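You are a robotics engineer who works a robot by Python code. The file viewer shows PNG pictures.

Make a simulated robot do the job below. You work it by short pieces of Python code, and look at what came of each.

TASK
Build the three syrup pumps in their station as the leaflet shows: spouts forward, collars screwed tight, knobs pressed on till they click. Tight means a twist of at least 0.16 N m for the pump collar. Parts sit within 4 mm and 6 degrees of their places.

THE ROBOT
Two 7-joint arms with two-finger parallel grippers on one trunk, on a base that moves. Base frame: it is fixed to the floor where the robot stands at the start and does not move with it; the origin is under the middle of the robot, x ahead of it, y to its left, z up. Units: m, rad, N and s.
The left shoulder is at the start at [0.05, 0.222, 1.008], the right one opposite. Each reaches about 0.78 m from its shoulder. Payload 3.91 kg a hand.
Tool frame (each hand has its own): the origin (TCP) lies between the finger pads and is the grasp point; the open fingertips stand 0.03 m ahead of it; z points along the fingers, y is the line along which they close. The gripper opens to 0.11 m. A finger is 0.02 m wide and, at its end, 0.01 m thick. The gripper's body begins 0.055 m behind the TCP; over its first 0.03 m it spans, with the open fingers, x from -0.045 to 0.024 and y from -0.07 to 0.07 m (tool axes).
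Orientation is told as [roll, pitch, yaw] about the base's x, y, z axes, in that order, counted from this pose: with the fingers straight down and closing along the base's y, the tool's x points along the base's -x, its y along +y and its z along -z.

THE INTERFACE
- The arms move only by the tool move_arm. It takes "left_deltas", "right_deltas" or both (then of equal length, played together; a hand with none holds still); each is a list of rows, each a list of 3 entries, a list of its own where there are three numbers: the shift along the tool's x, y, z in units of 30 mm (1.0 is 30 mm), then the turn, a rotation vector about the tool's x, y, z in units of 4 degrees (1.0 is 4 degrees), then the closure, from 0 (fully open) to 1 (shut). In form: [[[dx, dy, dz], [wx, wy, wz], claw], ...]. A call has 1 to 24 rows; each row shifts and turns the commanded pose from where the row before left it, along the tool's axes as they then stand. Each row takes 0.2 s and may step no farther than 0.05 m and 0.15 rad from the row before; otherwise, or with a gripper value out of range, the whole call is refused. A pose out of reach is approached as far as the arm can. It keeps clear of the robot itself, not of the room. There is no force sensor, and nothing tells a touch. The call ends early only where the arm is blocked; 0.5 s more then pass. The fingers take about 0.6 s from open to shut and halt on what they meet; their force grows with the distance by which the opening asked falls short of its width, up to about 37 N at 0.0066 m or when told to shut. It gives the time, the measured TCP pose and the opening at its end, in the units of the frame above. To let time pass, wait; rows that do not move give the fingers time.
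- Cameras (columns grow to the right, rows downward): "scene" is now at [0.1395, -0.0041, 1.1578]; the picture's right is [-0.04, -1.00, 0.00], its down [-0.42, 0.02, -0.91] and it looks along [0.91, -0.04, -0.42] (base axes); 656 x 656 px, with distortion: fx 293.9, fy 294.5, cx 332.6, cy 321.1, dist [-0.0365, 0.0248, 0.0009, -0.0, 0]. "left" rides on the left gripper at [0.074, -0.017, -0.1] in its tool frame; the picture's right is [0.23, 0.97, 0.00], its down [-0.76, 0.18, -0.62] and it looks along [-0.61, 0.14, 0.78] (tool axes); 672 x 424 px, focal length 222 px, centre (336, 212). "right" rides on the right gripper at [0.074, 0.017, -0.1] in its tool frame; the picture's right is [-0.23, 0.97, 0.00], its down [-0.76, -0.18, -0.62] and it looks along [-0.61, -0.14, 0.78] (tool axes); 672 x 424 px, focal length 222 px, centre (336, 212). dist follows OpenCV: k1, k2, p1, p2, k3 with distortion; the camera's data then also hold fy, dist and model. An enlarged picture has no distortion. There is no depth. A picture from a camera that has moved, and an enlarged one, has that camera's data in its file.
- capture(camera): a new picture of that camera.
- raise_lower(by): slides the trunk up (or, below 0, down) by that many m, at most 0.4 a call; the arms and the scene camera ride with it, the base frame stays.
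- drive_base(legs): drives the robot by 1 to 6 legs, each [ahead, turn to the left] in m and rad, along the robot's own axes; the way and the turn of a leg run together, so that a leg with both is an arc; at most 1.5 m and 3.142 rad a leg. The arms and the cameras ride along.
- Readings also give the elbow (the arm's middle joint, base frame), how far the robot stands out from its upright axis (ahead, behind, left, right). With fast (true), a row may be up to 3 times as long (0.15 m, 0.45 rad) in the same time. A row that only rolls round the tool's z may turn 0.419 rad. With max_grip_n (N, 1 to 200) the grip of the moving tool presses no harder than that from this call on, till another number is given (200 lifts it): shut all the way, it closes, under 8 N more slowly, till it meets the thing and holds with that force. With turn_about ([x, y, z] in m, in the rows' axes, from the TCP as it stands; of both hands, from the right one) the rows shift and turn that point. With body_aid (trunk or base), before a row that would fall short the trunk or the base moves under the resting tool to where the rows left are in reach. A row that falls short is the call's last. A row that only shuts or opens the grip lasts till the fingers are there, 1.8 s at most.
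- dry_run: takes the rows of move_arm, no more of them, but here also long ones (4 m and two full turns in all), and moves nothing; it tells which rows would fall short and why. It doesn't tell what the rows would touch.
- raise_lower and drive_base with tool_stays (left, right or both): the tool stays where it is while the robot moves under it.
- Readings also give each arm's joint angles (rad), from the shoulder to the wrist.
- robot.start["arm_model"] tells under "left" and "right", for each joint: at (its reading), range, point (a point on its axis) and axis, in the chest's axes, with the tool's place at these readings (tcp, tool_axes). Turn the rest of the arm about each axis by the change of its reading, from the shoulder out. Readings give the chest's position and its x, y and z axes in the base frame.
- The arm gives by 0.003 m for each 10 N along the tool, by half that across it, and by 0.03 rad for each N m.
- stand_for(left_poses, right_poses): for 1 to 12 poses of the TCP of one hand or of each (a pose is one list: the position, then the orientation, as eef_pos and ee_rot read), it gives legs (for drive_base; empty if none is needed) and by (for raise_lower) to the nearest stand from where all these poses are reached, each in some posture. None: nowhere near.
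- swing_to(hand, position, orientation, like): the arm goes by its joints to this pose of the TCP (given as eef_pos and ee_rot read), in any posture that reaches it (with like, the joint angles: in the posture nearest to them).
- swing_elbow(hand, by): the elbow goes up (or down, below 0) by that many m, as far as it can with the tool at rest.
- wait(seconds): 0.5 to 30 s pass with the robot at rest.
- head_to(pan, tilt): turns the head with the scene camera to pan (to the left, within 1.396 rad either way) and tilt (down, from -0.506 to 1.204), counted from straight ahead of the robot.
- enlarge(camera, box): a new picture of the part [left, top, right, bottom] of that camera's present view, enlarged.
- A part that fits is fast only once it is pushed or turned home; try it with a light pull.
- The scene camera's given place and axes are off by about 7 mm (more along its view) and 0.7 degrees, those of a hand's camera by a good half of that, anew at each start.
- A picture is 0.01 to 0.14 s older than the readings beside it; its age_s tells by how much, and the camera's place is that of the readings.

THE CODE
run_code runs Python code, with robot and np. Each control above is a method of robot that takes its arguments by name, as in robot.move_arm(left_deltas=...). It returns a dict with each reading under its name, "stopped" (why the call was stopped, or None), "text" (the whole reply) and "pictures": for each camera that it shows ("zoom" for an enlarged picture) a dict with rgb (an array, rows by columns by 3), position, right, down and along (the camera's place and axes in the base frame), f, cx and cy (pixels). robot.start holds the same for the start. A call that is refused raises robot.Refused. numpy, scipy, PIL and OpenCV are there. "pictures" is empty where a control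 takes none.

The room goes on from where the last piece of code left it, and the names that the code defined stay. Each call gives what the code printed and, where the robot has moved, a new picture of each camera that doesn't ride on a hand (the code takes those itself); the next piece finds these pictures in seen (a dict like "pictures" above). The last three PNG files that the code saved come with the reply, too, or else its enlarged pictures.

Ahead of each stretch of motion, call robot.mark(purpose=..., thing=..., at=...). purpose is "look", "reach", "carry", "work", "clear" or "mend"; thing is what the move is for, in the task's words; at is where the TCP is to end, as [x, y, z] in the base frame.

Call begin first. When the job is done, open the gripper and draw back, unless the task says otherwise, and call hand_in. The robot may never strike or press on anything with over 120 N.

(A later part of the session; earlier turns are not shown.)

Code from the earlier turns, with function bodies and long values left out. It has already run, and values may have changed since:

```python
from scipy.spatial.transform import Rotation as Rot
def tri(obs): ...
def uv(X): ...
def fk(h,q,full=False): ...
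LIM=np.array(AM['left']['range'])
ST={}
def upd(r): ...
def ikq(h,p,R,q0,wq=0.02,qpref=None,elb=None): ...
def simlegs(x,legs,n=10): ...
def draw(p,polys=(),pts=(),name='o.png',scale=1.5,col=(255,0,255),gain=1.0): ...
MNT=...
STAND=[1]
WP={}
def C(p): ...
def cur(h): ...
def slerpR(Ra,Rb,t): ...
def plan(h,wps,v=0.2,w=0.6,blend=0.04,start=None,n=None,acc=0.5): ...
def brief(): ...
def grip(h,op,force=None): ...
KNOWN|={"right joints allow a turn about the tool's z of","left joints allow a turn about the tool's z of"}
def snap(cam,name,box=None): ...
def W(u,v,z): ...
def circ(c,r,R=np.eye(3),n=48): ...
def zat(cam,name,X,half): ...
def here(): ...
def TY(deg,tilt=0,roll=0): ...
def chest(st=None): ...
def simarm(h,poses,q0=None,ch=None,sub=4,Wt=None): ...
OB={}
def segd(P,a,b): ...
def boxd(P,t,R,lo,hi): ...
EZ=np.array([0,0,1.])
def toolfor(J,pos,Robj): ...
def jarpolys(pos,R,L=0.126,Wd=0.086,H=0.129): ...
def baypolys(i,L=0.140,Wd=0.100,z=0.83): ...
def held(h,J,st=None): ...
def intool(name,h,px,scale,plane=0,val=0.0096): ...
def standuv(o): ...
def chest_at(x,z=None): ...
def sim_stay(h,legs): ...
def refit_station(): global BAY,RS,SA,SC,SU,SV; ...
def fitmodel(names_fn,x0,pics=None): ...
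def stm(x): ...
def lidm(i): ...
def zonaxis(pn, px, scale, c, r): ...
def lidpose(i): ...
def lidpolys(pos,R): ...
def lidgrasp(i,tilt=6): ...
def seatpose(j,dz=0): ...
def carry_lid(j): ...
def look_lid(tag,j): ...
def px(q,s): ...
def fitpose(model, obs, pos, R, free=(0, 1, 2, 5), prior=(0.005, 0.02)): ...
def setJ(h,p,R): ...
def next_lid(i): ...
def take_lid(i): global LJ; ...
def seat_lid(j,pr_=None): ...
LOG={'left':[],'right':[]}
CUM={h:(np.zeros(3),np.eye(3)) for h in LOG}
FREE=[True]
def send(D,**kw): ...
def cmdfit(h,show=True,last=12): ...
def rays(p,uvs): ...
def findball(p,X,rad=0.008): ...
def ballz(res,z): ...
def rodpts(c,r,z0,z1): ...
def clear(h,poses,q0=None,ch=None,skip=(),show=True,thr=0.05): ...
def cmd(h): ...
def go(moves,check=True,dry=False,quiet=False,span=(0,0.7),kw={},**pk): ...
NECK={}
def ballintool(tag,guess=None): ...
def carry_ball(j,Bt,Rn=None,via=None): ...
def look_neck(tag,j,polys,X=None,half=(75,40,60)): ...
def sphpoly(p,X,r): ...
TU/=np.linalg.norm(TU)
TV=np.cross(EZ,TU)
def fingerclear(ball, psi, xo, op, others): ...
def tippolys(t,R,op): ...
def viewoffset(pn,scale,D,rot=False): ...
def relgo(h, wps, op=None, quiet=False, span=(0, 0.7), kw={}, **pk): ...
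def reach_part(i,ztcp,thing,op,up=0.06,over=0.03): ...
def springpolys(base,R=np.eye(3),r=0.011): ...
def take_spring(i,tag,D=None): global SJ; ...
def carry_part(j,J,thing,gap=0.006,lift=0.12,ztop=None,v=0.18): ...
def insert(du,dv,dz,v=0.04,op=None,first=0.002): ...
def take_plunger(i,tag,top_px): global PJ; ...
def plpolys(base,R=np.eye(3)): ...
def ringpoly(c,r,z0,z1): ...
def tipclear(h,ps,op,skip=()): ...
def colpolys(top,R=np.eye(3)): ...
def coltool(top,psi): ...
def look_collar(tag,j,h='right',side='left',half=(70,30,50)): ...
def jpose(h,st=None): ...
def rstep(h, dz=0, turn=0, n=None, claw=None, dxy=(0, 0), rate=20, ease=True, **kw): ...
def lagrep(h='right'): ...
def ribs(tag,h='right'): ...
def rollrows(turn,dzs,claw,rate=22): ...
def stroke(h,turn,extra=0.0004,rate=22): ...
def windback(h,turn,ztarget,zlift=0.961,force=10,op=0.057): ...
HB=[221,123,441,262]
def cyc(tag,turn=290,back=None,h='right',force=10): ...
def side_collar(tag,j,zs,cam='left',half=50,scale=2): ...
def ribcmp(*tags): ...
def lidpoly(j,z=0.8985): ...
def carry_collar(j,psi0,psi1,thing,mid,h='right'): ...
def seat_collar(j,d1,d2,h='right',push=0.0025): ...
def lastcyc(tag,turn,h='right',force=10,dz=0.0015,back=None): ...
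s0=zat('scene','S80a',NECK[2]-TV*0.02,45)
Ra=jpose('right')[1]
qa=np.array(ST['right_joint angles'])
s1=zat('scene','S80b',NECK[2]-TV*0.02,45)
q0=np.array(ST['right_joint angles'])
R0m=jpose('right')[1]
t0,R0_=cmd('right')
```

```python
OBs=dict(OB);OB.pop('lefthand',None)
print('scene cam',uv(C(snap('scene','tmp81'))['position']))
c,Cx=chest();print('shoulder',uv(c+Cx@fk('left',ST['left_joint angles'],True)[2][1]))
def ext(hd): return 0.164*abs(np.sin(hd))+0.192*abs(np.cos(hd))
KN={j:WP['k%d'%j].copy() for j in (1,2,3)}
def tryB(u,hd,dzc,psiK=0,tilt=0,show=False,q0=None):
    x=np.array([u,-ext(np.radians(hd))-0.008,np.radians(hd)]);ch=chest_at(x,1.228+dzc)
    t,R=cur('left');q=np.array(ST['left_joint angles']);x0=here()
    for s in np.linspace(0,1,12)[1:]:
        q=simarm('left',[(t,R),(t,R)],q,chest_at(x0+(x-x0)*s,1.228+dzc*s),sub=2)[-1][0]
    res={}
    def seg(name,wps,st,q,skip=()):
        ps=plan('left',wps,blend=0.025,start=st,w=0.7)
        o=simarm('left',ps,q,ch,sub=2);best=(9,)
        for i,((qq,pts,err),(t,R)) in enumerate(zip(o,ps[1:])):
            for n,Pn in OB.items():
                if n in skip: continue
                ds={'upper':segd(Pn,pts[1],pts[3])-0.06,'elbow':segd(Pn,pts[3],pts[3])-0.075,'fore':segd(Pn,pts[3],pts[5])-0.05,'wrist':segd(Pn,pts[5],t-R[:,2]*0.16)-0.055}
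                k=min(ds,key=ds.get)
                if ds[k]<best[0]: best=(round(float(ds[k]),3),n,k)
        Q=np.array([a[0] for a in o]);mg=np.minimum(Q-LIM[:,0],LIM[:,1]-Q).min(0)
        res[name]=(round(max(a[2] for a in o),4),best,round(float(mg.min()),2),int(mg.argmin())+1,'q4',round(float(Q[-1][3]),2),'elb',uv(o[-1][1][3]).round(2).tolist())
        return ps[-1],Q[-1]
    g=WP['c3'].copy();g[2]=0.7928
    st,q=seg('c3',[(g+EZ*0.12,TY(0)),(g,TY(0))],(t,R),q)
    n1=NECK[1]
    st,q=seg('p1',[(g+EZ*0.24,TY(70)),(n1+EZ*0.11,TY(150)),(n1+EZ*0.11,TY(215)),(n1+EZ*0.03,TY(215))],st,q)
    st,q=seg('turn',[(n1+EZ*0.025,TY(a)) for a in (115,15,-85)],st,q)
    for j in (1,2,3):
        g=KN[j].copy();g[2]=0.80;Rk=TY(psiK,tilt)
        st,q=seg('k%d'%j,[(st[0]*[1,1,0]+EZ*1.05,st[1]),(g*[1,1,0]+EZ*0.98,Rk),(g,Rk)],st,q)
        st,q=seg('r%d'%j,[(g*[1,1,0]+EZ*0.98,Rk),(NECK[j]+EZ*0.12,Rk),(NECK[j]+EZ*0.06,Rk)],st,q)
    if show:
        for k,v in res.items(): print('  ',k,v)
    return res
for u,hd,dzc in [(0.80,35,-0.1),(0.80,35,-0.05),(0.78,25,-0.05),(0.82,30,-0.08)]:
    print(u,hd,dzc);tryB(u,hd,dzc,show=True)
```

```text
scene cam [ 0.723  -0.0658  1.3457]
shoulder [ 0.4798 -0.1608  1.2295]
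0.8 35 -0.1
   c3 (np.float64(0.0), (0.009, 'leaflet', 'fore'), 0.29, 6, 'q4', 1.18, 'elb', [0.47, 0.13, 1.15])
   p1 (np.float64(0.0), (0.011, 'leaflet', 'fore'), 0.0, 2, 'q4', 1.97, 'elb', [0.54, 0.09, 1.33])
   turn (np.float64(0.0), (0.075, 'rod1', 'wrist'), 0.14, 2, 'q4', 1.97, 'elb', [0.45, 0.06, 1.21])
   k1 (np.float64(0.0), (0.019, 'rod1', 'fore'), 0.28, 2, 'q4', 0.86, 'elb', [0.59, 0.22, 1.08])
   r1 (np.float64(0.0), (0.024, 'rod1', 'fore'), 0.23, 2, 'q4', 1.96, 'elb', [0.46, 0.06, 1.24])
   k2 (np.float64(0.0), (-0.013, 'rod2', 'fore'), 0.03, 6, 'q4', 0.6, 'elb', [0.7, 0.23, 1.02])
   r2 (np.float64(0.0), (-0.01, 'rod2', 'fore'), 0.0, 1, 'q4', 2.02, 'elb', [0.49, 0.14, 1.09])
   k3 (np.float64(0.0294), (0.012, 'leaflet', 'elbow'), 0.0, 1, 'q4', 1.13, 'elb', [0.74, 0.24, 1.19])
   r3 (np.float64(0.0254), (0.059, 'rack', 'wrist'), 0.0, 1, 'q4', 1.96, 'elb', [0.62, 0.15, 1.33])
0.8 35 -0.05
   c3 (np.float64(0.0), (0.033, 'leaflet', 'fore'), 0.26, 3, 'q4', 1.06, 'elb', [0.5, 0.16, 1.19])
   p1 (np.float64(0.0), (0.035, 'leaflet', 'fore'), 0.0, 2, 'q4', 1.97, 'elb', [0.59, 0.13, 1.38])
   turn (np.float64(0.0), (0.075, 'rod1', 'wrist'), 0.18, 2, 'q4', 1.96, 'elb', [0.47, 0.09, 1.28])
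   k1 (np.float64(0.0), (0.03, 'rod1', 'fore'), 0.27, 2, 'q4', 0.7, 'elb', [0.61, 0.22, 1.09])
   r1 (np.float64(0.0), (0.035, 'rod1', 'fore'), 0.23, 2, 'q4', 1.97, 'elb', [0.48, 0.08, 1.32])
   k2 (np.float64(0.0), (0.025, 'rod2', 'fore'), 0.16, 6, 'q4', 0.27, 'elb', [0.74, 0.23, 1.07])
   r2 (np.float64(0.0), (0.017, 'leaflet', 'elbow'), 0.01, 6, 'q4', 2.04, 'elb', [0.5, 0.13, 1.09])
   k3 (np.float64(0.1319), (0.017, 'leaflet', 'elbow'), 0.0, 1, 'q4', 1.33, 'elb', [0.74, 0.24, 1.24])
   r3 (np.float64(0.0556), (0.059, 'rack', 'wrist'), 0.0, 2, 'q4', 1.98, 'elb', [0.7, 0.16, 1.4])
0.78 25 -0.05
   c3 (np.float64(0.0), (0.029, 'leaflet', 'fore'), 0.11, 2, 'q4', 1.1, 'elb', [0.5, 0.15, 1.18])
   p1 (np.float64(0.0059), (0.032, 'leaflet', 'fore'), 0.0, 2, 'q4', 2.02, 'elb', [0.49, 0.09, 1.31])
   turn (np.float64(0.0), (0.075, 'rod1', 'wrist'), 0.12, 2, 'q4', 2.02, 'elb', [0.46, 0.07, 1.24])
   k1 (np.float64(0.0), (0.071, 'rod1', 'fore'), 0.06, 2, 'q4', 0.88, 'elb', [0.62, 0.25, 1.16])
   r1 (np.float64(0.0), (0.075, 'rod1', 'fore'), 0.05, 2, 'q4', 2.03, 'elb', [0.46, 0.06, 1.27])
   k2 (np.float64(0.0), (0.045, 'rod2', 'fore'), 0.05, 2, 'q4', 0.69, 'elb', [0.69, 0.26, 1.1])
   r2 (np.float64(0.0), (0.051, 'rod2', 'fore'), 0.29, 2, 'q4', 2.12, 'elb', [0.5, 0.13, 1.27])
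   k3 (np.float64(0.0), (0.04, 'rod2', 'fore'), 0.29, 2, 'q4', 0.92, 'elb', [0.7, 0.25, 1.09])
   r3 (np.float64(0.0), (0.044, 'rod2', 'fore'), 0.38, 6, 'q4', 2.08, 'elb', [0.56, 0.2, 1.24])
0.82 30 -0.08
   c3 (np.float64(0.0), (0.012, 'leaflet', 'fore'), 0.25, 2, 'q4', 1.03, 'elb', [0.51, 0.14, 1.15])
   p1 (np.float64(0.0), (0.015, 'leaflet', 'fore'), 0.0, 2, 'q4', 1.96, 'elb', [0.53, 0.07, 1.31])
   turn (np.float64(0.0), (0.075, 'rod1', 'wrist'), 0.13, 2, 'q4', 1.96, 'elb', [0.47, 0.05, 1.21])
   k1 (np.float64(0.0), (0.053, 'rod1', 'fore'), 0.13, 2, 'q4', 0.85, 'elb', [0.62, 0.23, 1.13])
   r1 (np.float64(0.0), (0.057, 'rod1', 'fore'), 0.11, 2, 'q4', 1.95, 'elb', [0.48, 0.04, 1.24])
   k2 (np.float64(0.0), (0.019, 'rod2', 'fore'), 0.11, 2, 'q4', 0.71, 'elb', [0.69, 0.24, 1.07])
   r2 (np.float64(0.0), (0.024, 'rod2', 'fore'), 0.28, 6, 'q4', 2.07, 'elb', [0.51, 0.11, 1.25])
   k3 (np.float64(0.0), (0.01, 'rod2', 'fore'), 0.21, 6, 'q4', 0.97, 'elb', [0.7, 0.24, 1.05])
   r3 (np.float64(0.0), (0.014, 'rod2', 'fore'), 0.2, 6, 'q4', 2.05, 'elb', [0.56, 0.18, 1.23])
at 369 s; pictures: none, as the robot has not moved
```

```python
import time,itertools
OBfull=dict(OB)
PTS=np.vstack([OB[k] for k in ('leaflet','pumps','rack')]);PTS=PTS[PTS[:,2]>0.87]
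PTS=np.vstack([PTS]+[rodpts(NECK[j],0.016,0.97,0.988) for j in (1,2,3)]);print(len(PTS))
def armclr(pts,t,R,Pn):
    return min(segd(Pn,pts[1],pts[3])-0.06,segd(Pn,pts[3],pts[3])-0.075,segd(Pn,pts[3],pts[5])-0.05,segd(Pn,pts[5],t-R[:,2]*0.16)-0.055)
def tryK(u,hd,dzc,psiK,tilt,order=(1,2,3),verbose=False):
    x=np.array([u,-ext(np.radians(hd))-0.008,np.radians(hd)]);ch=chest_at(x,1.228+dzc)
    t,R=cur('left');q=np.array(ST['left_joint angles']);x0=here()
    for s in np.linspace(0,1,8)[1:]:
        q=simarm('left',[(t,R),(t,R)],q,chest_at(x0+(x-x0)*s,1.228+dzc*s),sub=1)[-1][0]
    res=[]
    def seg(name,wps,st,q):
        ps=[st]
        for p_,R_ in wps:
            a=ps[-1];n=max(1,int(max(np.linalg.norm(p_-a[0])/0.05,np.linalg.norm(Rot.from_matrix(R_@a[1].T).as_rotvec())/0.3)))
            ps+=[(a[0]+(p_-a[0])*k/n,slerpR(a[1],R_,k/n)) for k in range(1,n+1)]
        o=simarm('left',ps,q,ch,sub=1)
        cl=min(armclr(pts,t,R,PTS) for (qq,pts,err),(t,R) in zip(o,ps[1:]))
        Q=np.array([a[0] for a in o]);mg=np.minimum(Q-LIM[:,0],LIM[:,1]-Q).min(0)
        res.append((name,max(a[2] for a in o),cl,mg.min()))
        if verbose: print('  ',name,'err %.4f clr %.3f'%(res[-1][1],cl),'margin',mg.round(2),'q',Q[-1].round(2),'elb',uv(o[-1][1][3]).round(2))
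        return ps[-1],Q[-1]
    g=WP['c3'].copy();g[2]=0.7928
    st,q=seg('c3',[(g+EZ*0.12,TY(0)),(g,TY(0))],(t,R),q)
    n1=NECK[1]
    st,q=seg('p1',[(g+EZ*0.24,TY(70)),(n1+EZ*0.11,TY(150)),(n1+EZ*0.11,TY(215)),(n1+EZ*0.03,TY(215))],st,q)
    st,q=seg('turn',[(n1+EZ*0.025,TY(a)) for a in (115,15,-50)],st,q)
    for j in order:
        g=KN[j].copy();g[2]=0.80;Rk=TY(psiK,tilt)
        st,q=seg('k%d'%j,[(st[0]*[1,1,0]+EZ*1.04,st[1]),(g*[1,1,0]+EZ*0.95,Rk),(g,Rk)],st,q)
        st,q=seg('r%d'%j,[(g*[1,1,0]+EZ*0.95,Rk),(NECK[j]+EZ*0.11,Rk),(NECK[j]+EZ*0.05,Rk)],st,q)
    return max(r[1] for r in res),min(r[2] for r in res),min(r[3] for r in res)
print(TY(-60,25)[:,2]@TV,TY(-60,25)[:,2]@TU)
t_=time.time();tryK(0.78,25,-0.05,0,0,verbose=True);print(time.time()-t_)
tryK(0.80,45,0,-60,25,verbose=True)
```

```text
2175
-0.36548804957874864 0.2121901995188574
   c3 err 0.0000 clr 0.034 margin [1.58 0.16 0.1  1.07 0.41 0.76 1.07] q [ 1.38  2.05 -2.47  1.1   2.35 -0.74 -1.78] elb [0.5  0.16 1.19]
   p1 err 0.0575 clr 0.070 margin [1.4  0.02 0.38 0.49 0.01 0.57 0.15] q [ 1.17  2.44 -1.65  2.02  1.71 -1.14  2.85] elb [0.46 0.07 1.26]
   turn err 0.0000 clr 0.065 margin [1.62 0.11 0.88 0.49 1.17 0.74 0.5 ] q [ 1.35  2.45 -1.69  2.02  1.61 -1.27 -1.76] elb [0.45 0.07 1.22]
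   k1 err 0.0000 clr 0.057 margin [1.69 0.05 0.55 0.5  0.61 0.51 1.21] q [ 1.09  1.54 -2.01  0.88  2.26 -0.9  -1.34] elb [0.62 0.25 1.16]
   r1 err 0.0000 clr 0.090 margin [1.5  0.07 0.7  0.48 0.98 0.42 1.82] q [ 1.47  2.48 -1.62  2.03  1.59 -1.44 -0.89] elb [0.45 0.06 1.2 ]
   k2 err 0.0000 clr 0.044 margin [1.55 0.07 0.92 0.5  0.91 0.4  1.9 ] q [ 1.02  1.27 -1.64  0.69  1.96 -1.08 -1.11] elb [0.7  0.26 1.12]
   r2 err 0.0000 clr 0.090 margin [1.43 0.36 0.92 0.4  1.08 0.32 2.01] q [ 1.53  2.2  -1.61  2.12  1.56 -1.5  -0.52] elb [0.48 0.13 1.18]
   k3 err 0.0000 clr 0.043 margin [1.43 0.37 0.87 0.41 1.06 0.29 2.2 ] q [ 1.14  1.23 -1.69  0.92  1.8  -1.06 -0.8 ] elb [0.71 0.26 1.13]
   r3 err 0.0000 clr 0.088 margin [1.32 0.69 0.89 0.44 1.17 0.28 2.28] q [ 1.57  1.87 -1.63  2.08  1.54 -1.52 -0.23] elb [0.55 0.2  1.18]
0.4800291061401367
   c3 err 0.0000 clr 0.033 margin [1.75 0.63 0.88 0.87 0.42 0.89 1.17] q [ 0.6   1.47 -1.68  0.9   2.36 -0.74 -1.71] elb [0.49 0.16 1.19]
   p1 err 0.0000 clr 0.066 margin [1.42 0.44 0.91 0.58 0.69 0.76 0.04] q [ 0.27  1.96 -0.94  1.89  1.8  -0.86  2.96] elb [0.47 0.12 1.33]
   turn err 0.0000 clr 0.065 margin [1.45 0.61 1.47 0.63 1.08 1.05 0.38] q [ 0.51  1.9  -1.1   1.88  1.7  -0.96 -1.63] elb [0.45 0.11 1.3 ]
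   k1 err 0.0783 clr 0.008 margin [1.64 0.51 1.62 0.58 0.98 0.18 0.61] q [ 0.49  0.95 -0.27  0.73  1.23 -1.53 -2.39] elb [0.58 0.17 1.08]
   r1 err 0.1363 clr 0.047 margin [1.75 1.35 1.75 0.25 1.58 0.03 0.36] q [ 1.16  1.04 -0.81  0.28  1.28 -1.97 -2.65] elb [0.61 0.22 1.17]
   k2 err 0.1398 clr 0.017 margin [1.69 0.92 1.62 0.25 1.42 0.03 0.37] q [ 0.95  0.52  0.72  0.31 -0.08 -1.53 -2.58] elb [0.72 0.2  1.09]
   r2 err 0.1503 clr 0.066 margin [1.63 0.94 0.56 0.13 1.22 0.06 0.45] q [ 1.33  0.66  2.01  0.16 -1.64 -1.95 -2.55] elb [0.69 0.22 1.17]
   k3 err 0.1290 clr 0.019 margin [1.41 0.58 0.5  0.13 1.11 0.01 0.25] q [ 1.2   0.18  1.81  0.65 -1.25 -1.44 -2.75] elb [0.82 0.17 1.12]
   r3 err 0.0534 clr 0.068 margin [0.74 0.48 0.05 0.61 0.46 0.14 0.03] q [ 2.05  0.16  2.51  1.55 -2.26 -1.16 -2.97] elb [0.83 0.16 1.35]
at 369 s; pictures: none, as the robot has not moved
```

```python
out=[]
for u,hd,dzc,(ps_,tl) in itertools.product((0.74,0.79,0.84),(20,30,40,50),(0,-0.04),((0,0),(-30,-15),(-50,-20),(-70,-25))):
    e,c_,m=tryK(u,hd,dzc,ps_,tl);out.append((round(e,4),round(c_,3),round(m,2),u,hd,dzc,ps_,tl))
good=[o for o in out if o[0]<0.002]
for o in sorted(good,key=lambda o:-o[1])[:30]: print([float(x) for x in o])
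```

```text
[0.0013, 0.013, 0.0, 0.84, 40.0, -0.04, -30.0, -15.0]
[0.0003, -0.005, 0.11, 0.84, 50.0, -0.04, -50.0, -20.0]
[0.0005, -0.015, 0.01, 0.79, 30.0, -0.04, -70.0, -25.0]
[0.0005, -0.023, 0.01, 0.79, 30.0, -0.04, -30.0, -15.0]
[0.0005, -0.027, 0.01, 0.79, 30.0, -0.04, -50.0, -20.0]
[0.0, -0.033, 0.1, 0.84, 50.0, 0.0, -70.0, -25.0]
[0.0, -0.044, 0.03, 0.84, 50.0, -0.04, -70.0, -25.0]
at 369 s; pictures: none, as the robot has not moved
```

```python
def family(h,t,R,ch,q0,n=14):
    # self-motion samples around a solution
    c,Cx=ch;p=Cx.T@(t-c);Rq=Cx.T@R
    q,e,er,pts=ikq(h,p,Rq,np.array(q0),wq=0.02)
    if e>0.002 or er>0.01: return []
    out=[]
    for sg in (1,-1):
        qq=q.copy();prev=None
        for i in range(n):
            pp,RR,pts,ax=fk(h,qq,True);J=np.r_[np.cross(ax,pp-pts).T,ax.T*0.3];nv=np.linalg.svd(J)[2][-1]
            if prev is None: nv=nv*sg*np.sign(nv[2])
            elif nv@prev<0: nv=-nv
            prev=nv;w=c+pts@Cx.T
            out.append((sg*i,qq.copy(),w))
            qq=qq+0.2*nv
            for it in range(3):
                pp,RR,pts,ax=fk(h,qq,True);e=np.r_[p-pp,Rot.from_matrix(Rq@RR.T).as_rotvec()*0.3];J=np.r_[np.cross(ax,pp-pts).T,ax.T*0.3]
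                qq=qq+J.T@np.linalg.solve(J@J.T+1e-6*np.eye(6),e)
            if (qq<LIM[:,0]).any() or (qq>LIM[:,1]).any(): break
    return sorted(out,key=lambda o:o[0])
for u,hd,dzc,ps_,tl in [(0.78,25,-0.04,0,0),(0.78,25,0,0,0),(0.80,32,-0.06,0,0),(0.80,35,0,-40,-20),(0.82,45,0,-60,-25),(0.82,45,-0.04,-60,-20),(0.76,15,0,0,0),(0.80,30,0,-30,-15)]:
    x=np.array([u,-ext(np.radians(hd))-0.008,np.radians(hd)]);ch=chest_at(x,1.228+dzc);print(u,hd,dzc,ps_,tl)
    for j in (1,2,3):
        g=KN[j].copy();g[2]=0.80;Rk=TY(ps_,tl)
        F=family('left',g,Rk,ch,[1.0,1.3,-1.7,0.8,1.9,-1.0,-1.1])
        if not F: print('   k',j,'unreachable');continue
        cl=[armclr(w,g,Rk,PTS) for _,q,w in F];i=int(np.argmax(cl))
        ok=[uv(w[3])[2] for (_,q,w),c_ in zip(F,cl) if c_>0.025]
        print('   k',j,'best clr %.3f'%cl[i],'q',F[i][1].round(2),'elbow',uv(F[i][2][3]).round(2),'elbow z ok from',round(min(ok),3) if ok else None)
```

```text
0.78 25 -0.04 0 0
Traceback (most recent call last):
  File "code125", line 28, in <module>
    ok=[uv(w[3])[2] for (_,q,w),c_ in zip(F,cl) if c_>0.025]
        ~~^^^^^^
  File "code5", line 4, in uv
    def uv(X): X=np.array(X);return np.array([(X[:2]-F)@U,(X[:2]-F)@V,X[2] if len(X)>2 else 0])
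                                               ~~~~~^~
ValueError: setting an array element with a sequence. The requested array has an inhomogeneous shape after 2 dimensions. The detected shape was (20, 3) + inhomogeneous part.
at 369 s; pictures: none, as the robot has not moved
```

```python
F=np.array([0.371,-0.24])
def scanK(cands):
  for u,hd,dzc,ps_,tl in cands:
    x=np.array([u,-ext(np.radians(hd))-0.008,np.radians(hd)]);ch=chest_at(x,1.228+dzc);print(u,hd,dzc,ps_,tl)
    for j in (1,2,3):
        g=KN[j].copy();g[2]=0.80;Rk=TY(ps_,tl)
        Fm=family('left',g,Rk,ch,[1.0,1.3,-1.7,0.8,1.9,-1.0,-1.1])
        if not Fm: print('   k',j,'unreachable');continue
        cl=[armclr(w,g,Rk,PTS) for _,q,w in Fm];i=int(np.argmax(cl))
        ok=[uv(w[3])[2] for (_,q,w),c_ in zip(Fm,cl) if c_>0.025]
        print('   k',j,'best clr %.3f'%cl[i],'q',Fm[i][1].round(2),'elbow',uv(Fm[i][2][3]).round(2),'elbow z ok from',round(min(ok),3) if ok else None)
scanK([(0.78,25,-0.04,0,0),(0.78,25,0,0,0),(0.80,32,-0.06,0,0),(0.80,35,0,-40,-20),(0.82,45,0,-60,-25),(0.82,45,-0.04,-60,-20),(0.76,15,0,0,0),(0.80,30,0,-30,-15)])
```

```text
0.78 25 -0.04 0 0
   k 1 best clr 0.064 q [ 1.47  1.48 -2.53  0.84  2.44 -0.85 -1.41] elbow [0.64 0.25 1.17] elbow z ok from 1.116
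   k 2 best clr 0.063 q [ 1.36  1.17 -2.42  0.64  2.49 -0.94 -1.24] elbow [0.73 0.27 1.15] elbow z ok from 1.094
   k 3 best clr 0.054 q [ 1.51  1.12 -2.46  0.88  2.27 -0.88 -0.92] elbow [0.75 0.27 1.16] elbow z ok from 1.092
0.78 25 0 0 0
   k 1 best clr 0.071 q [ 1.    1.34 -2.28  0.67  2.72 -0.82 -1.56] elbow [0.67 0.26 1.17] elbow z ok from 1.115
   k 2 best clr 0.059 q [ 1.09  1.01 -2.47  0.36  2.84 -0.98 -1.39] elbow [0.76 0.25 1.14] elbow z ok from 1.088
   k 3 best clr 0.054 q [ 1.32  1.02 -2.44  0.72  2.46 -0.83 -1.03] elbow [0.77 0.26 1.17] elbow z ok from 1.109
0.8 32 -0.06 0 0
   k 1 best clr 0.051 q [ 1.5   1.36 -2.45  0.79  2.34 -0.95 -1.39] elbow [0.63 0.24 1.15] elbow z ok from 1.109
   k 2 best clr 0.048 q [ 1.39  1.02 -2.42  0.53  2.48 -1.04 -1.27] elbow [0.73 0.25 1.12] elbow z ok from 1.095
   k 3 best clr 0.046 q [ 1.54  0.98 -2.46  0.81  2.29 -0.95 -0.96] elbow [0.75 0.25 1.15] elbow z ok from 1.093
0.8 35 0 -40 -20
   k 1 best clr 0.039 q [ 1.33  1.17 -2.44  0.87  1.87 -0.68 -1.53] elbow [0.66 0.24 1.18] elbow z ok from 1.13
   k 2 best clr 0.030 q [ 1.22  0.78 -2.44  0.44  2.15 -0.87 -1.61] elbow [0.76 0.23 1.14] elbow z ok from 1.124
   k 3 best clr 0.016 q [ 1.33  0.69 -2.49  0.63  2.01 -0.89 -1.33] elbow [0.8  0.23 1.16] elbow z ok from None
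0.82 45 0 -60 -25
   k 1 best clr 0.021 q [ 1.39  1.   -2.5   0.92  1.64 -0.54 -1.66] elbow [0.64 0.22 1.18] elbow z ok from None
   k 2 best clr 0.016 q [ 1.28  0.62 -2.51  0.52  1.99 -0.7  -1.78] elbow [0.75 0.21 1.14] elbow z ok from None
   k 3 best clr 0.015 q [ 1.36  0.5  -2.56  0.66  1.86 -0.75 -1.51] elbow [0.79 0.21 1.16] elbow z ok from None
0.82 45 -0.04 -60 -20
   k 1 best clr 0.033 q [ 1.51  1.11 -2.42  0.99  1.69 -0.68 -1.83] elbow [0.61 0.22 1.16] elbow z ok from 1.149
   k 2 best clr 0.029 q [ 1.42  0.72 -2.46  0.66  1.97 -0.79 -1.85] elbow [0.73 0.23 1.14] elbow z ok from 1.12
   k 3 best clr 0.018 q [ 1.49  0.6  -2.49  0.79  1.87 -0.82 -1.59] elbow [0.76 0.22 1.15] elbow z ok from None
0.76 15 0 0 0
   k 1 best clr 0.082 q [ 0.06  1.53 -1.45  0.84  2.86 -0.71 -1.62] elbow [0.68 0.28 1.2 ] elbow z ok from 1.152
   k 2 best clr 0.087 q [ 1.16  1.31 -2.45  0.71  2.73 -0.8  -1.32] elbow [0.75 0.29 1.18] elbow z ok from 1.101
   k 3 best clr 0.054 q [ 1.4   1.28 -2.49  0.95  2.37 -0.73 -0.95] elbow [0.77 0.29 1.2 ] elbow z ok from 1.102
0.8 30 0 -30 -15
   k 1 best clr 0.052 q [ 1.31  1.25 -2.54  0.82  2.2  -0.69 -1.61] elbow [0.68 0.25 1.19] elbow z ok from 1.111
   k 2 best clr 0.044 q [ 1.21  0.9  -2.51  0.46  2.38 -0.89 -1.58] elbow [0.77 0.24 1.14] elbow z ok from 1.104
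   k 3 best clr 0.024 q [ 1.33  0.85 -2.43  0.69  2.07 -0.9  -1.25] elbow [0.79 0.25 1.16] elbow z ok from None
at 369 s; pictures: none, as the robot has not moved
```

```python
LEGS=[[-0.15,np.radians(-45)],[0.122,np.radians(-26.6)]]
tr=simlegs(here(),LEGS,8);print([(round(x[0],3),round(x[1],3),round(np.degrees(x[2])),round(-x[1]-ext(x[2]),3)) for x in tr])
def simview(h,t,R,X):
    c=t+R@MNT[h][0];Rc=R@MNT[h][1];d=(np.atleast_2d(X)-c)@Rc
    return c,np.c_[336+222*d[:,0]/d[:,2],212+222*d[:,1]/d[:,2]]
RV_=TY(152,66);TV_=W(0.955,0.15,1.06)
c_,q_=simview('right',TV_,RV_,[NECK[j]+EZ*z for j in (1,2,3) for z in (-0.025,0.055,0.09)]);print('cam',uv(c_),q_.round(0).tolist())
print('tips',simview('right',TV_,RV_,[TV_+RV_@[x,y,0.03] for x in (-0.01,0.01) for y in (-0.045,0.045)])[1].round(0).tolist())
t0,R0_=cmd('right')
wpsR=[(t0+EZ*0.09,None),(W(0.84,0.22,1.06),TY(90,25)),(TV_,RV_)]
ps=plan('right',wpsR,blend=0.025,start=(t0,R0_),w=0.7);qR=clear('right',ps);print(tipclear('right',ps[3:],0.09,skip=['col2']))
for h,q,(t,R) in (('right',qR,ps[-1]),('left',np.array(ST['left_joint angles']),cur('left'))):
    print(h)
    for x in tr[1:]:
        o=simarm(h,[(t,R),(t,R)],q,chest_at(x),sub=2);q,pts,err=o[-1]
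        print(' ',round(np.degrees(x[2])),q.round(2),uv(pts[3]).round(3),round(err,4),round(armclr(pts,t,R,PTS),3))
```

```text
[(np.float64(0.709), np.float64(-0.186), 97, np.float64(0.001)), (np.float64(0.71), np.float64(-0.205), 91, np.float64(0.037)), (np.float64(0.71), np.float64(-0.223), 85, np.float64(0.044)), (np.float64(0.707), np.float64(-0.242), 80, np.float64(0.046)), (np.float64(0.703), np.float64(-0.26), 74, np.float64(0.05)), (np.float64(0.697), np.float64(-0.278), 68, np.float64(0.055)), (np.float64(0.689), np.float64(-0.295), 63, np.float64(0.062)), (np.float64(0.68), np.float64(-0.311), 57, np.float64(0.069)), (np.float64(0.669), np.float64(-0.327), 52, np.float64(0.079)), (np.float64(0.679), np.float64(-0.315), 48, np.float64(0.065)), (np.float64(0.689), np.float64(-0.304), 45, np.float64(0.052)), (np.float64(0.7), np.float64(-0.293), 42, np.float64(0.041)), (np.float64(0.712), np.float64(-0.284), 38, np.float64(0.031)), (np.float64(0.724), np.float64(-0.274), 35, np.float64(0.023)), (np.float64(0.737), np.float64(-0.266), 32, np.float64(0.017)), (np.float64(0.75), np.float64(-0.258), 28, np.float64(0.012)), (np.float64(0.764), np.float64(-0.252), 25, np.float64(0.008))]
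cam [1.0544 0.0785 1.0346] [[354.0, 79.0], [361.0, 122.0], [364.0, 139.0], [322.0, 69.0], [332.0, 122.0], [337.0, 143.0], [274.0, 52.0], [291.0, 121.0], [297.0, 148.0]]
tips [[279.0, 202.0], [406.0, 177.0], [268.0, 178.0], [405.0, 149.0]]
right N 24 maxerr 0.0163 q [-0.05  2.18 -0.86  2.3   0.83  0.72  0.37] margin [1.1  0.38 1.25 0.   1.58 0.17 0.56] elbow [ 1.169 -0.061  1.388] {'pumps': (0.048, 'body', 1), 'rod2': (0.029, 'body', 1)}
(0.023, 'pumps', 0)
right
  91 [-0.26  2.09 -0.47  2.22  0.74  0.6   0.55] [ 1.193 -0.093  1.361] 0.0 0.262
  85 [-0.59  2.09 -0.04  2.1   0.65  0.56  0.71] [ 1.201 -0.114  1.341] 0.0 0.262
  80 [-0.86  2.22  0.27  1.96  0.65  0.59  0.78] [ 1.191 -0.124  1.336] 0.0 0.262
  74 [-1.01  2.4   0.42  1.8   0.69  0.66  0.83] [ 1.172 -0.133  1.334] 0.0 0.262
  68 [-1.01  2.4   0.55  1.8   0.49  0.6   1.03] [ 1.175 -0.196  1.336] 0.042 0.262
  63 [-1.01  2.4   0.65  1.81  0.35  0.58  1.17] [ 1.172 -0.259  1.338] 0.087 0.262
  57 [-1.01  2.4   0.73  1.84  0.26  0.56  1.25] [ 1.163 -0.323  1.339] 0.1336 0.262
  52 [-1.01  2.4   0.76  1.86  0.26  0.56  1.23] [ 1.148 -0.385  1.339] 0.1805 0.262
  48 [-1.01  2.4   0.78  1.9   0.29  0.57  1.18] [ 1.154 -0.401  1.34 ] 0.1955 0.262
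  45 [-1.01  2.4   0.76  1.92  0.49  0.61  0.95] [ 1.159 -0.417  1.339] 0.2116 0.262
  42 [-1.01  2.4   0.64  2.07  0.7   0.77  0.69] [ 1.163 -0.435  1.337] 0.2513 0.262
  38 [-1.01  2.4   0.84  1.89  0.28  0.79  1.15] [ 1.165 -0.45   1.341] 0.2575 0.262
  35 [-1.01  2.4   0.76  1.84  1.82  1.04 -0.43] [ 1.167 -0.468  1.339] 0.4161 0.262
  32 [-1.01  2.4   0.84  2.39  1.18  0.18  0.14] [ 1.168 -0.484  1.341] 0.2609 0.262
  28 [-1.01  2.4   0.85  2.43  1.18  0.19  0.14] [ 1.167 -0.501  1.341] 0.2745 0.262
  25 [-1.01  2.4   0.87  2.47  1.18  0.19  0.14] [ 1.166 -0.517  1.341] 0.2883 0.262
left
  91 [ 1.32  0.87 -1.29  1.19  1.98 -1.43 -1.33] [0.269 0.04  1.183] 0.0 0.109
  85 [ 1.29  0.98 -1.27  1.2   2.   -1.42 -1.34] [0.271 0.04  1.186] 0.0 0.11
  80 [ 1.27  1.09 -1.26  1.2   2.02 -1.41 -1.35] [0.273 0.039 1.19 ] 0.0 0.112
  74 [ 1.24  1.2  -1.24  1.2   2.05 -1.4  -1.37] [0.276 0.039 1.195] 0.0 0.114
  68 [ 1.2   1.31 -1.24  1.2   2.09 -1.38 -1.4 ] [0.279 0.039 1.202] 0.0 0.116
  63 [ 1.16  1.42 -1.24  1.19  2.15 -1.36 -1.43] [0.283 0.038 1.21 ] 0.0 0.12
  57 [ 1.12  1.52 -1.25  1.18  2.22 -1.34 -1.47] [0.288 0.039 1.221] 0.0 0.123
  52 [ 1.07  1.63 -1.28  1.16  2.3  -1.31 -1.51] [0.295 0.04  1.233] 0.0 0.126
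  48 [ 1.03  1.77 -1.35  1.23  2.42 -1.27 -1.59] [0.304 0.043 1.254] 0.0 0.126
  45 [ 1.02  1.9  -1.45  1.27  2.52 -1.24 -1.67] [0.318 0.047 1.272] 0.0 0.126
  42 [ 1.04  2.01 -1.56  1.29  2.59 -1.23 -1.76] [0.336 0.051 1.285] 0.0 0.126
  38 [ 1.07  2.11 -1.66  1.29  2.65 -1.24 -1.84] [0.355 0.056 1.294] 0.0 0.126
  35 [ 1.1   2.2  -1.76  1.27  2.68 -1.27 -1.91] [0.375 0.06  1.298] 0.0 0.126
  32 [ 1.14  2.28 -1.84  1.23  2.7  -1.31 -1.98] [0.397 0.065 1.299] 0.0 0.126
  28 [ 1.19  2.35 -1.92  1.17  2.71 -1.37 -2.04] [0.42  0.071 1.297] 0.0 0.126
  25 [ 1.23  2.41 -1.99  1.08  2.71 -1.43 -2.11] [0.444 0.079 1.291] 0.0 0.126
at 369 s; pictures: none, as the robot has not moved
```

```python
t0,R0_=cmd('right')
robot.mark(purpose='clear',thing='collar of the berry pump',at=list(map(float,t0+EZ*0.125)))
go({'right':([(t0+EZ*0.085,None),(t0+EZ*0.125+TU*0.02-TV*0.02,TY(40))],None)},blend=0.02,w=0.7)
a=zat('scene','S82',(NECK[1]+NECK[2])/2-EZ*0.01-TV*0.02,70)
draw(C(a),[lidpoly(1),lidpoly(2),circ(NECK[2]+EZ*0.0068,0.0235),circ(NECK[1]+EZ*0.0532,0.005),circ(NECK[2]+EZ*0.0532,0.005),circ(NECK[1],0.016)],name='z1.png',scale=1.6,gain=1.2)
b=zat('left','L82',NECK[2]+EZ*0.02,70);draw(C(b),[circ(NECK[j]+EZ*0.0532,0.005) for j in (1,2,3)]+[circ(NECK[j]+EZ*0.0068,0.0235) for j in (2,3)],name='l.png',scale=2,gain=1.4)
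c=zat('scene','S82b',NECK[3]+EZ*0.02,40);draw(C(c),[lidpoly(3),circ(NECK[3]+EZ*0.0068,0.0235),circ(NECK[3]+EZ*0.0532,0.005)],name='z2.png',scale=1.3,gain=1.2)
```

```text
right uvz [0.739  0.273  1.0689] rpy [ 0.08 -0.01 39.76] op 0.0563 elbow [1.005 0.178 1.196] q [1.426, 0.454, -1.29, 1.656, 1.456, -1.796, 2.161] t 371.4
at 371 s; pictures: scene, z1.png, l.png, z2.png
```

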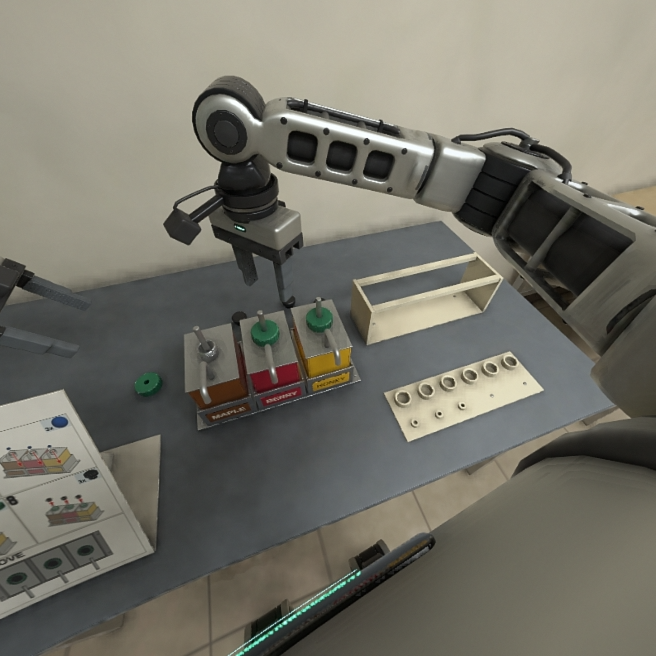

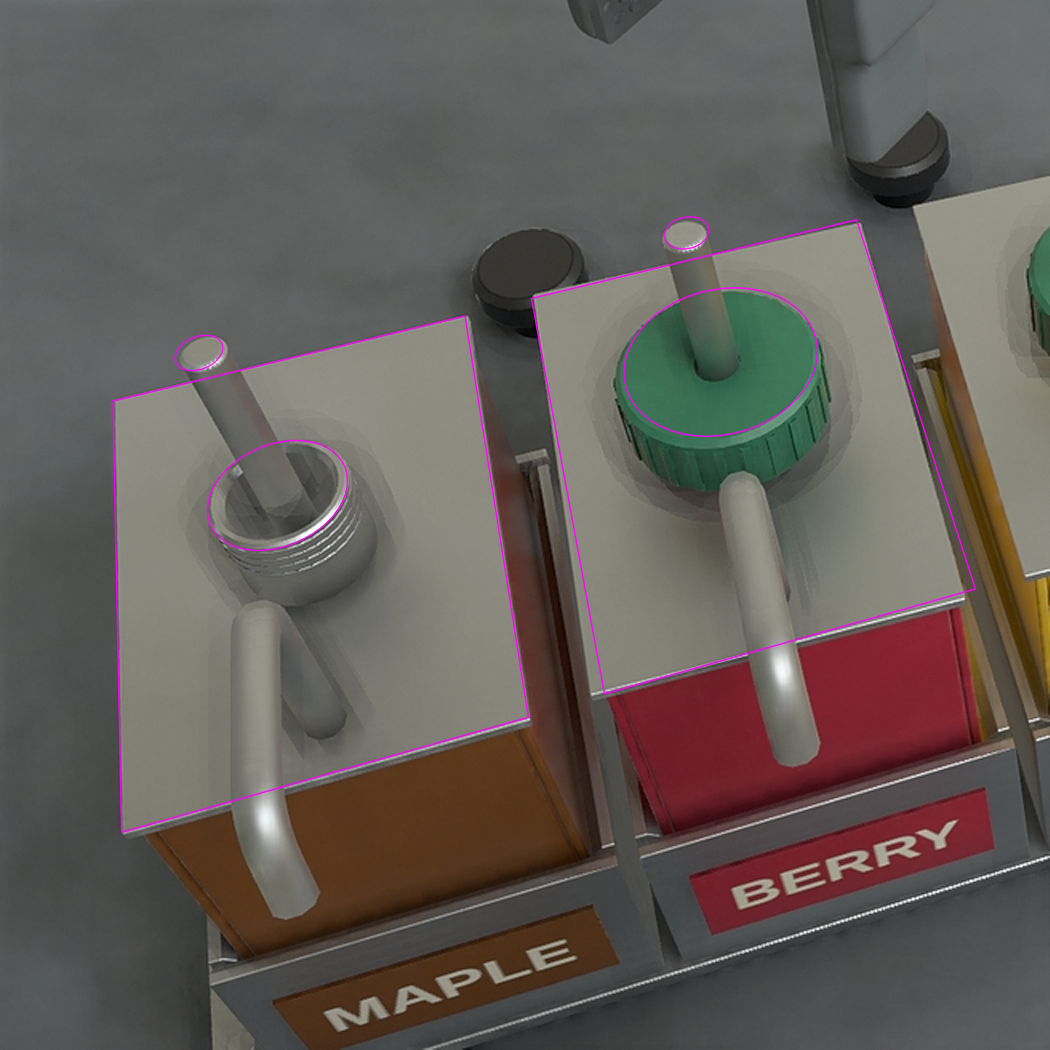

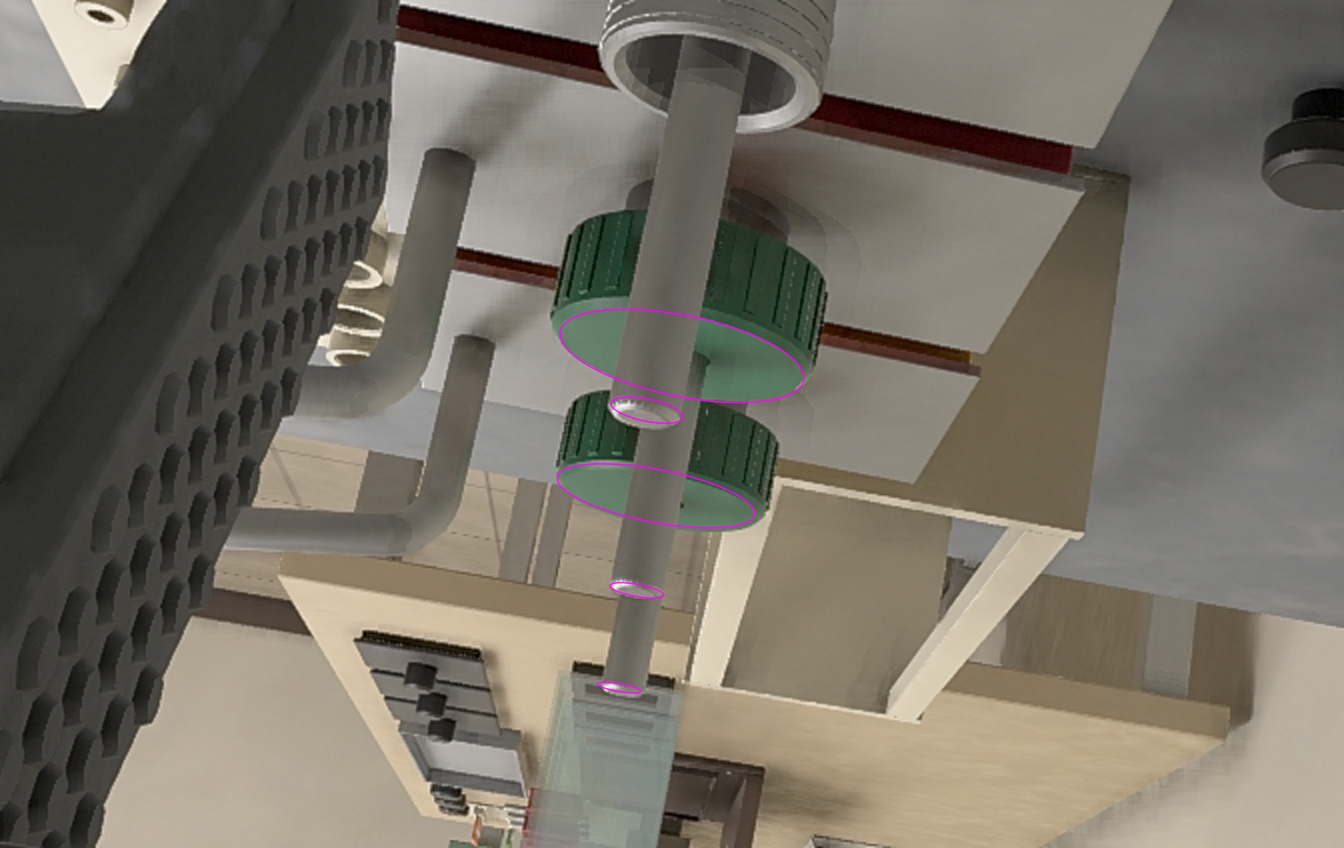

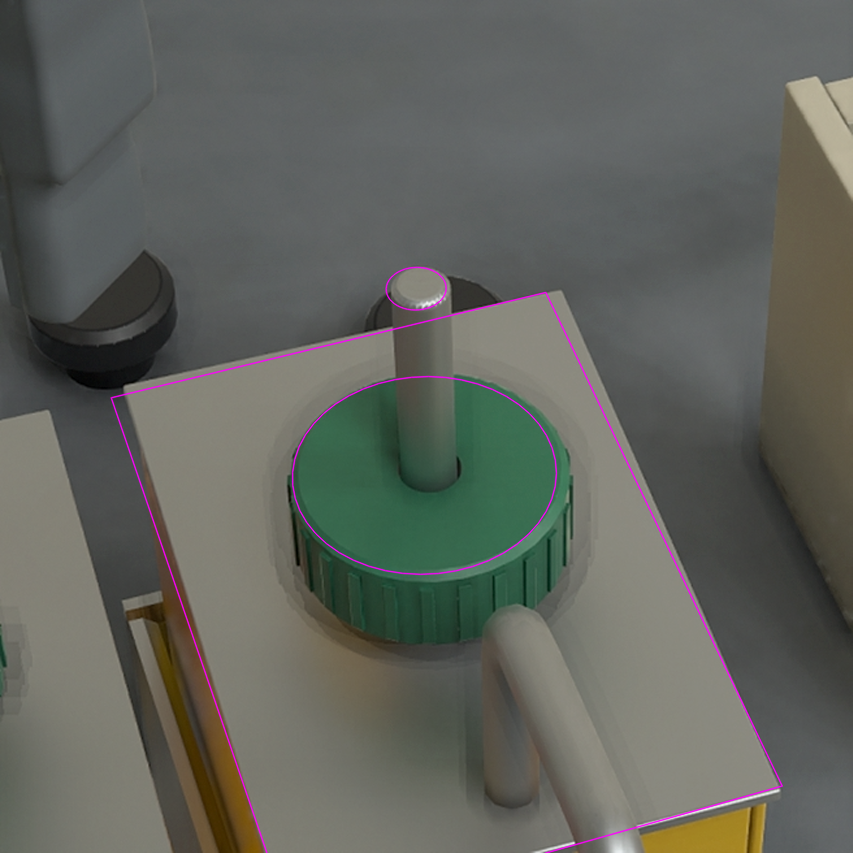

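```python
ROD={}
for j,(sn,ss,sp,lp) in {1:('S82',1.6,(202.5,353.5),(647,415)),2:('S82',1.6,(686,235.5),(637,591)),3:('S82b',1.3,(420,287),(622,690))}.items():
    try:
        X=tri([(C(sn),*px(sp,ss)),(C('L82'),*px(lp,2))])
    except Exception as e:
        print(e);X=tri([(C(sn),px(sp,ss)),(C('L82'),px(lp,2))])
    X=X[0] if isinstance(X,tuple) else X
    ROD[j]=X;print(j,uv(X),((uv(X)-uv(NECK[j]))*1000).round(1))
k=zat('left','L83',KN[1],56);k2=zat('scene','S83',KN[2],28)
```

```text
1 [0.6122 0.2923 0.9755] [ 0.9 -0.2 53.3]
2 [0.7185 0.2928 0.9757] [-0.1 -0.2 53.1]
3 [0.8222 0.2911 0.9756] [ 0.9  0.6 53.2]
at 371 s; pictures: 685_zoom.png, 687_zoom.png
```

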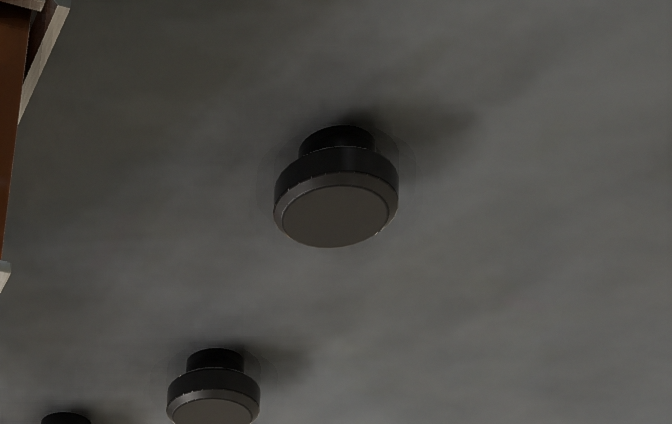

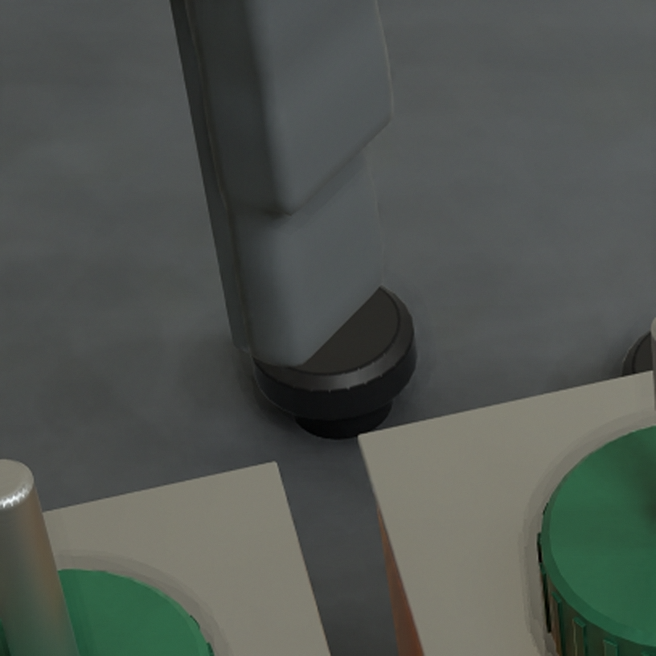

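```python
g=WP['c3'].copy();g[2]=0.7928
robot.mark(purpose='reach',thing='green collar for the maple pump',at=g.tolist())
Lbefore=cur('left')
r=upd(robot.drive_base(legs=[[float(a),float(b)] for a,b in LEGS],tool_stays='left'))
print(r['stopped'],{k:r[k] for k in r if k not in KNOWN});brief();x=here();print(x[:2],np.degrees(x[2]))
STAND[0]=4
for h in ('left','right'): LOG[h]=[];CUM[h]=(np.zeros(3),np.eye(3))
r=upd(robot.head_to(pan=1.05,tilt=0.72))
```

```text
None {}
left [ 0.9157 -0.285   1.0285] uv [0.4412 0.3226] rpy [ -0.08 -34.94 -41.44] op 0.0849 elbow [0.444 0.076 1.28 ] q [1.295, 2.445, -1.97, 1.068, 2.632, -1.461, -2.079]
right [ 1.1874 -1.1445  1.0688] uv [ 1.2093 -0.1491] rpy [  0.06   0.16 -74.16] op 0.0563 elbow [ 1.194 -0.431  1.195] q [1.424, 0.454, -1.285, 1.655, 1.457, -1.799, 2.161]
t 382.8 chest [0.7815, -0.9296, 1.2306] stopped None
[ 0.7604 -0.2556] 23.59667458704914
at 385 s; pictures: scene
```

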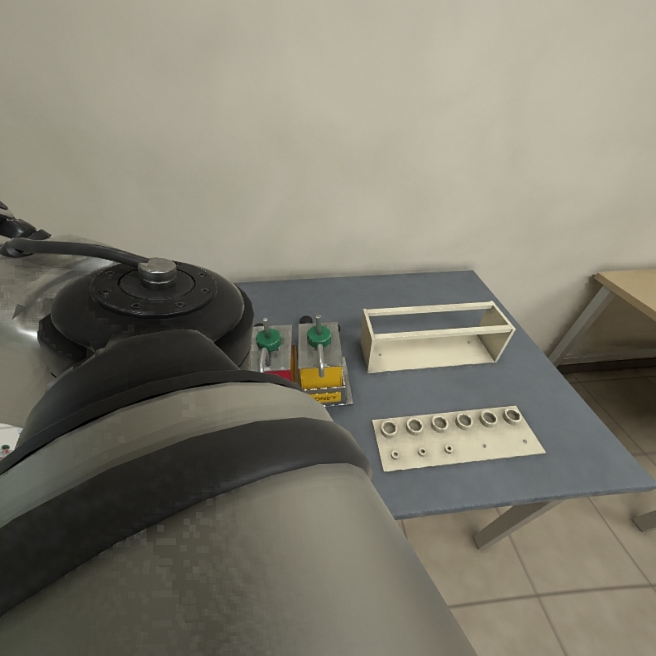

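```python
a=zat('scene','S84',(NECK[3]+NECK[2])/2-EZ*0.0,56)
draw(C(a),[lidpoly(3),lidpoly(2)]+[circ(ROD[j],0.005) for j in (2,3)],name='z1.png',scale=1.6,gain=1.2)
b=zat('left','L84',NECK[2]+EZ*0.02,70);draw(C(b),[circ(ROD[j],0.005) for j in (1,2,3)]+[circ(NECK[1],0.016)],name='l.png',scale=2,gain=1.4)
print('scene cam',uv(C(a)['position']))
c,Cx=chest();print('shoulders',[uv(c+Cx@fk(h,ST[h+'_joint angles'],True)[2][1]) for h in ('left','right')])
g=WP['c3'].copy();g[2]=0.7928
for psi in (0,-30,30):
    print(psi);ps=plan('left',[(g+EZ*0.13,TY(psi)),(g,TY(psi))],blend=0.03,w=0.7);clear('left',ps)
t0,R0_=cur('right')
for tv,rr in ((W(0.955,0.15,1.06),TY(152,66)),(W(0.94,0.10,1.06),TY(145,66))):
    ps=plan('right',[(W(1.10,0.0,1.07),slerpR(R0_,rr,0.5)),(tv,rr)],blend=0.05,w=0.7);clear('right',ps)
    c_,q_=simview('right',tv,rr,[NECK[j]+EZ*z for j in (1,2,3) for z in (-0.025,0.055,0.09)]);print('cam',uv(c_),q_.round(0).tolist())
print(np.degrees(np.linalg.norm(Rot.from_matrix(rr@R0_.T).as_rotvec())))
```

```text
scene cam [ 0.8014 -0.1478  1.3566]
shoulders [array([ 0.7188, -0.0289,  1.2306]), array([ 0.8964, -0.4363,  1.2306])]
0
left N 11 maxerr 0.0 q [ 1.88  2.19 -2.56  0.98  1.86 -0.87 -1.64] margin [1.09 0.13 0.01 0.95 0.24 0.57 0.93] elbow [0.48  0.138 1.165] {'leaflet': (0.017, 'fore', 11)}
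-30
left N 12 maxerr 0.0 q [ 1.88  2.19 -2.56  0.98  1.87 -0.87 -2.17] margin [1.09 0.13 0.01 0.95 0.24 0.56 0.77] elbow [0.48  0.138 1.165] {'leaflet': (0.017, 'fore', 12)}
30
left N 12 maxerr 0.0 q [ 1.88  2.19 -2.56  0.98  1.87 -0.87 -1.12] margin [1.09 0.12 0.   0.95 0.24 0.57 0.94] elbow [0.48  0.138 1.165] {'leaflet': (0.017, 'fore', 12)}
right N 25 maxerr 0.2542 q [ 1.19 -0.37 -2.17  0.17  2.81 -1.98  3.  ] margin [1.25 0.03 0.3  0.14 0.06 0.   0.  ] elbow [ 1.075 -0.225  1.118] {}
cam [1.0544 0.0785 1.0346] [[354.0, 79.0], [361.0, 122.0], [364.0, 139.0], [322.0, 69.0], [332.0, 122.0], [337.0, 143.0], [274.0, 52.0], [291.0, 121.0], [297.0, 148.0]]
right N 25 maxerr 0.0 q [ 1.06 -0.12 -1.27  1.34  1.87 -1.   -0.99] margin [1.55 0.28 1.19 0.58 0.99 0.22 0.85] elbow [ 1.111 -0.283  1.092] {}
cam [1.0299 0.0169 1.0346] [[352.0, 81.0], [359.0, 123.0], [362.0, 140.0], [314.0, 75.0], [325.0, 125.0], [329.0, 145.0], [261.0, 65.0], [278.0, 127.0], [284.0, 152.0]]
178.53556257605157
at 385 s; pictures: z1.png, l.png
```

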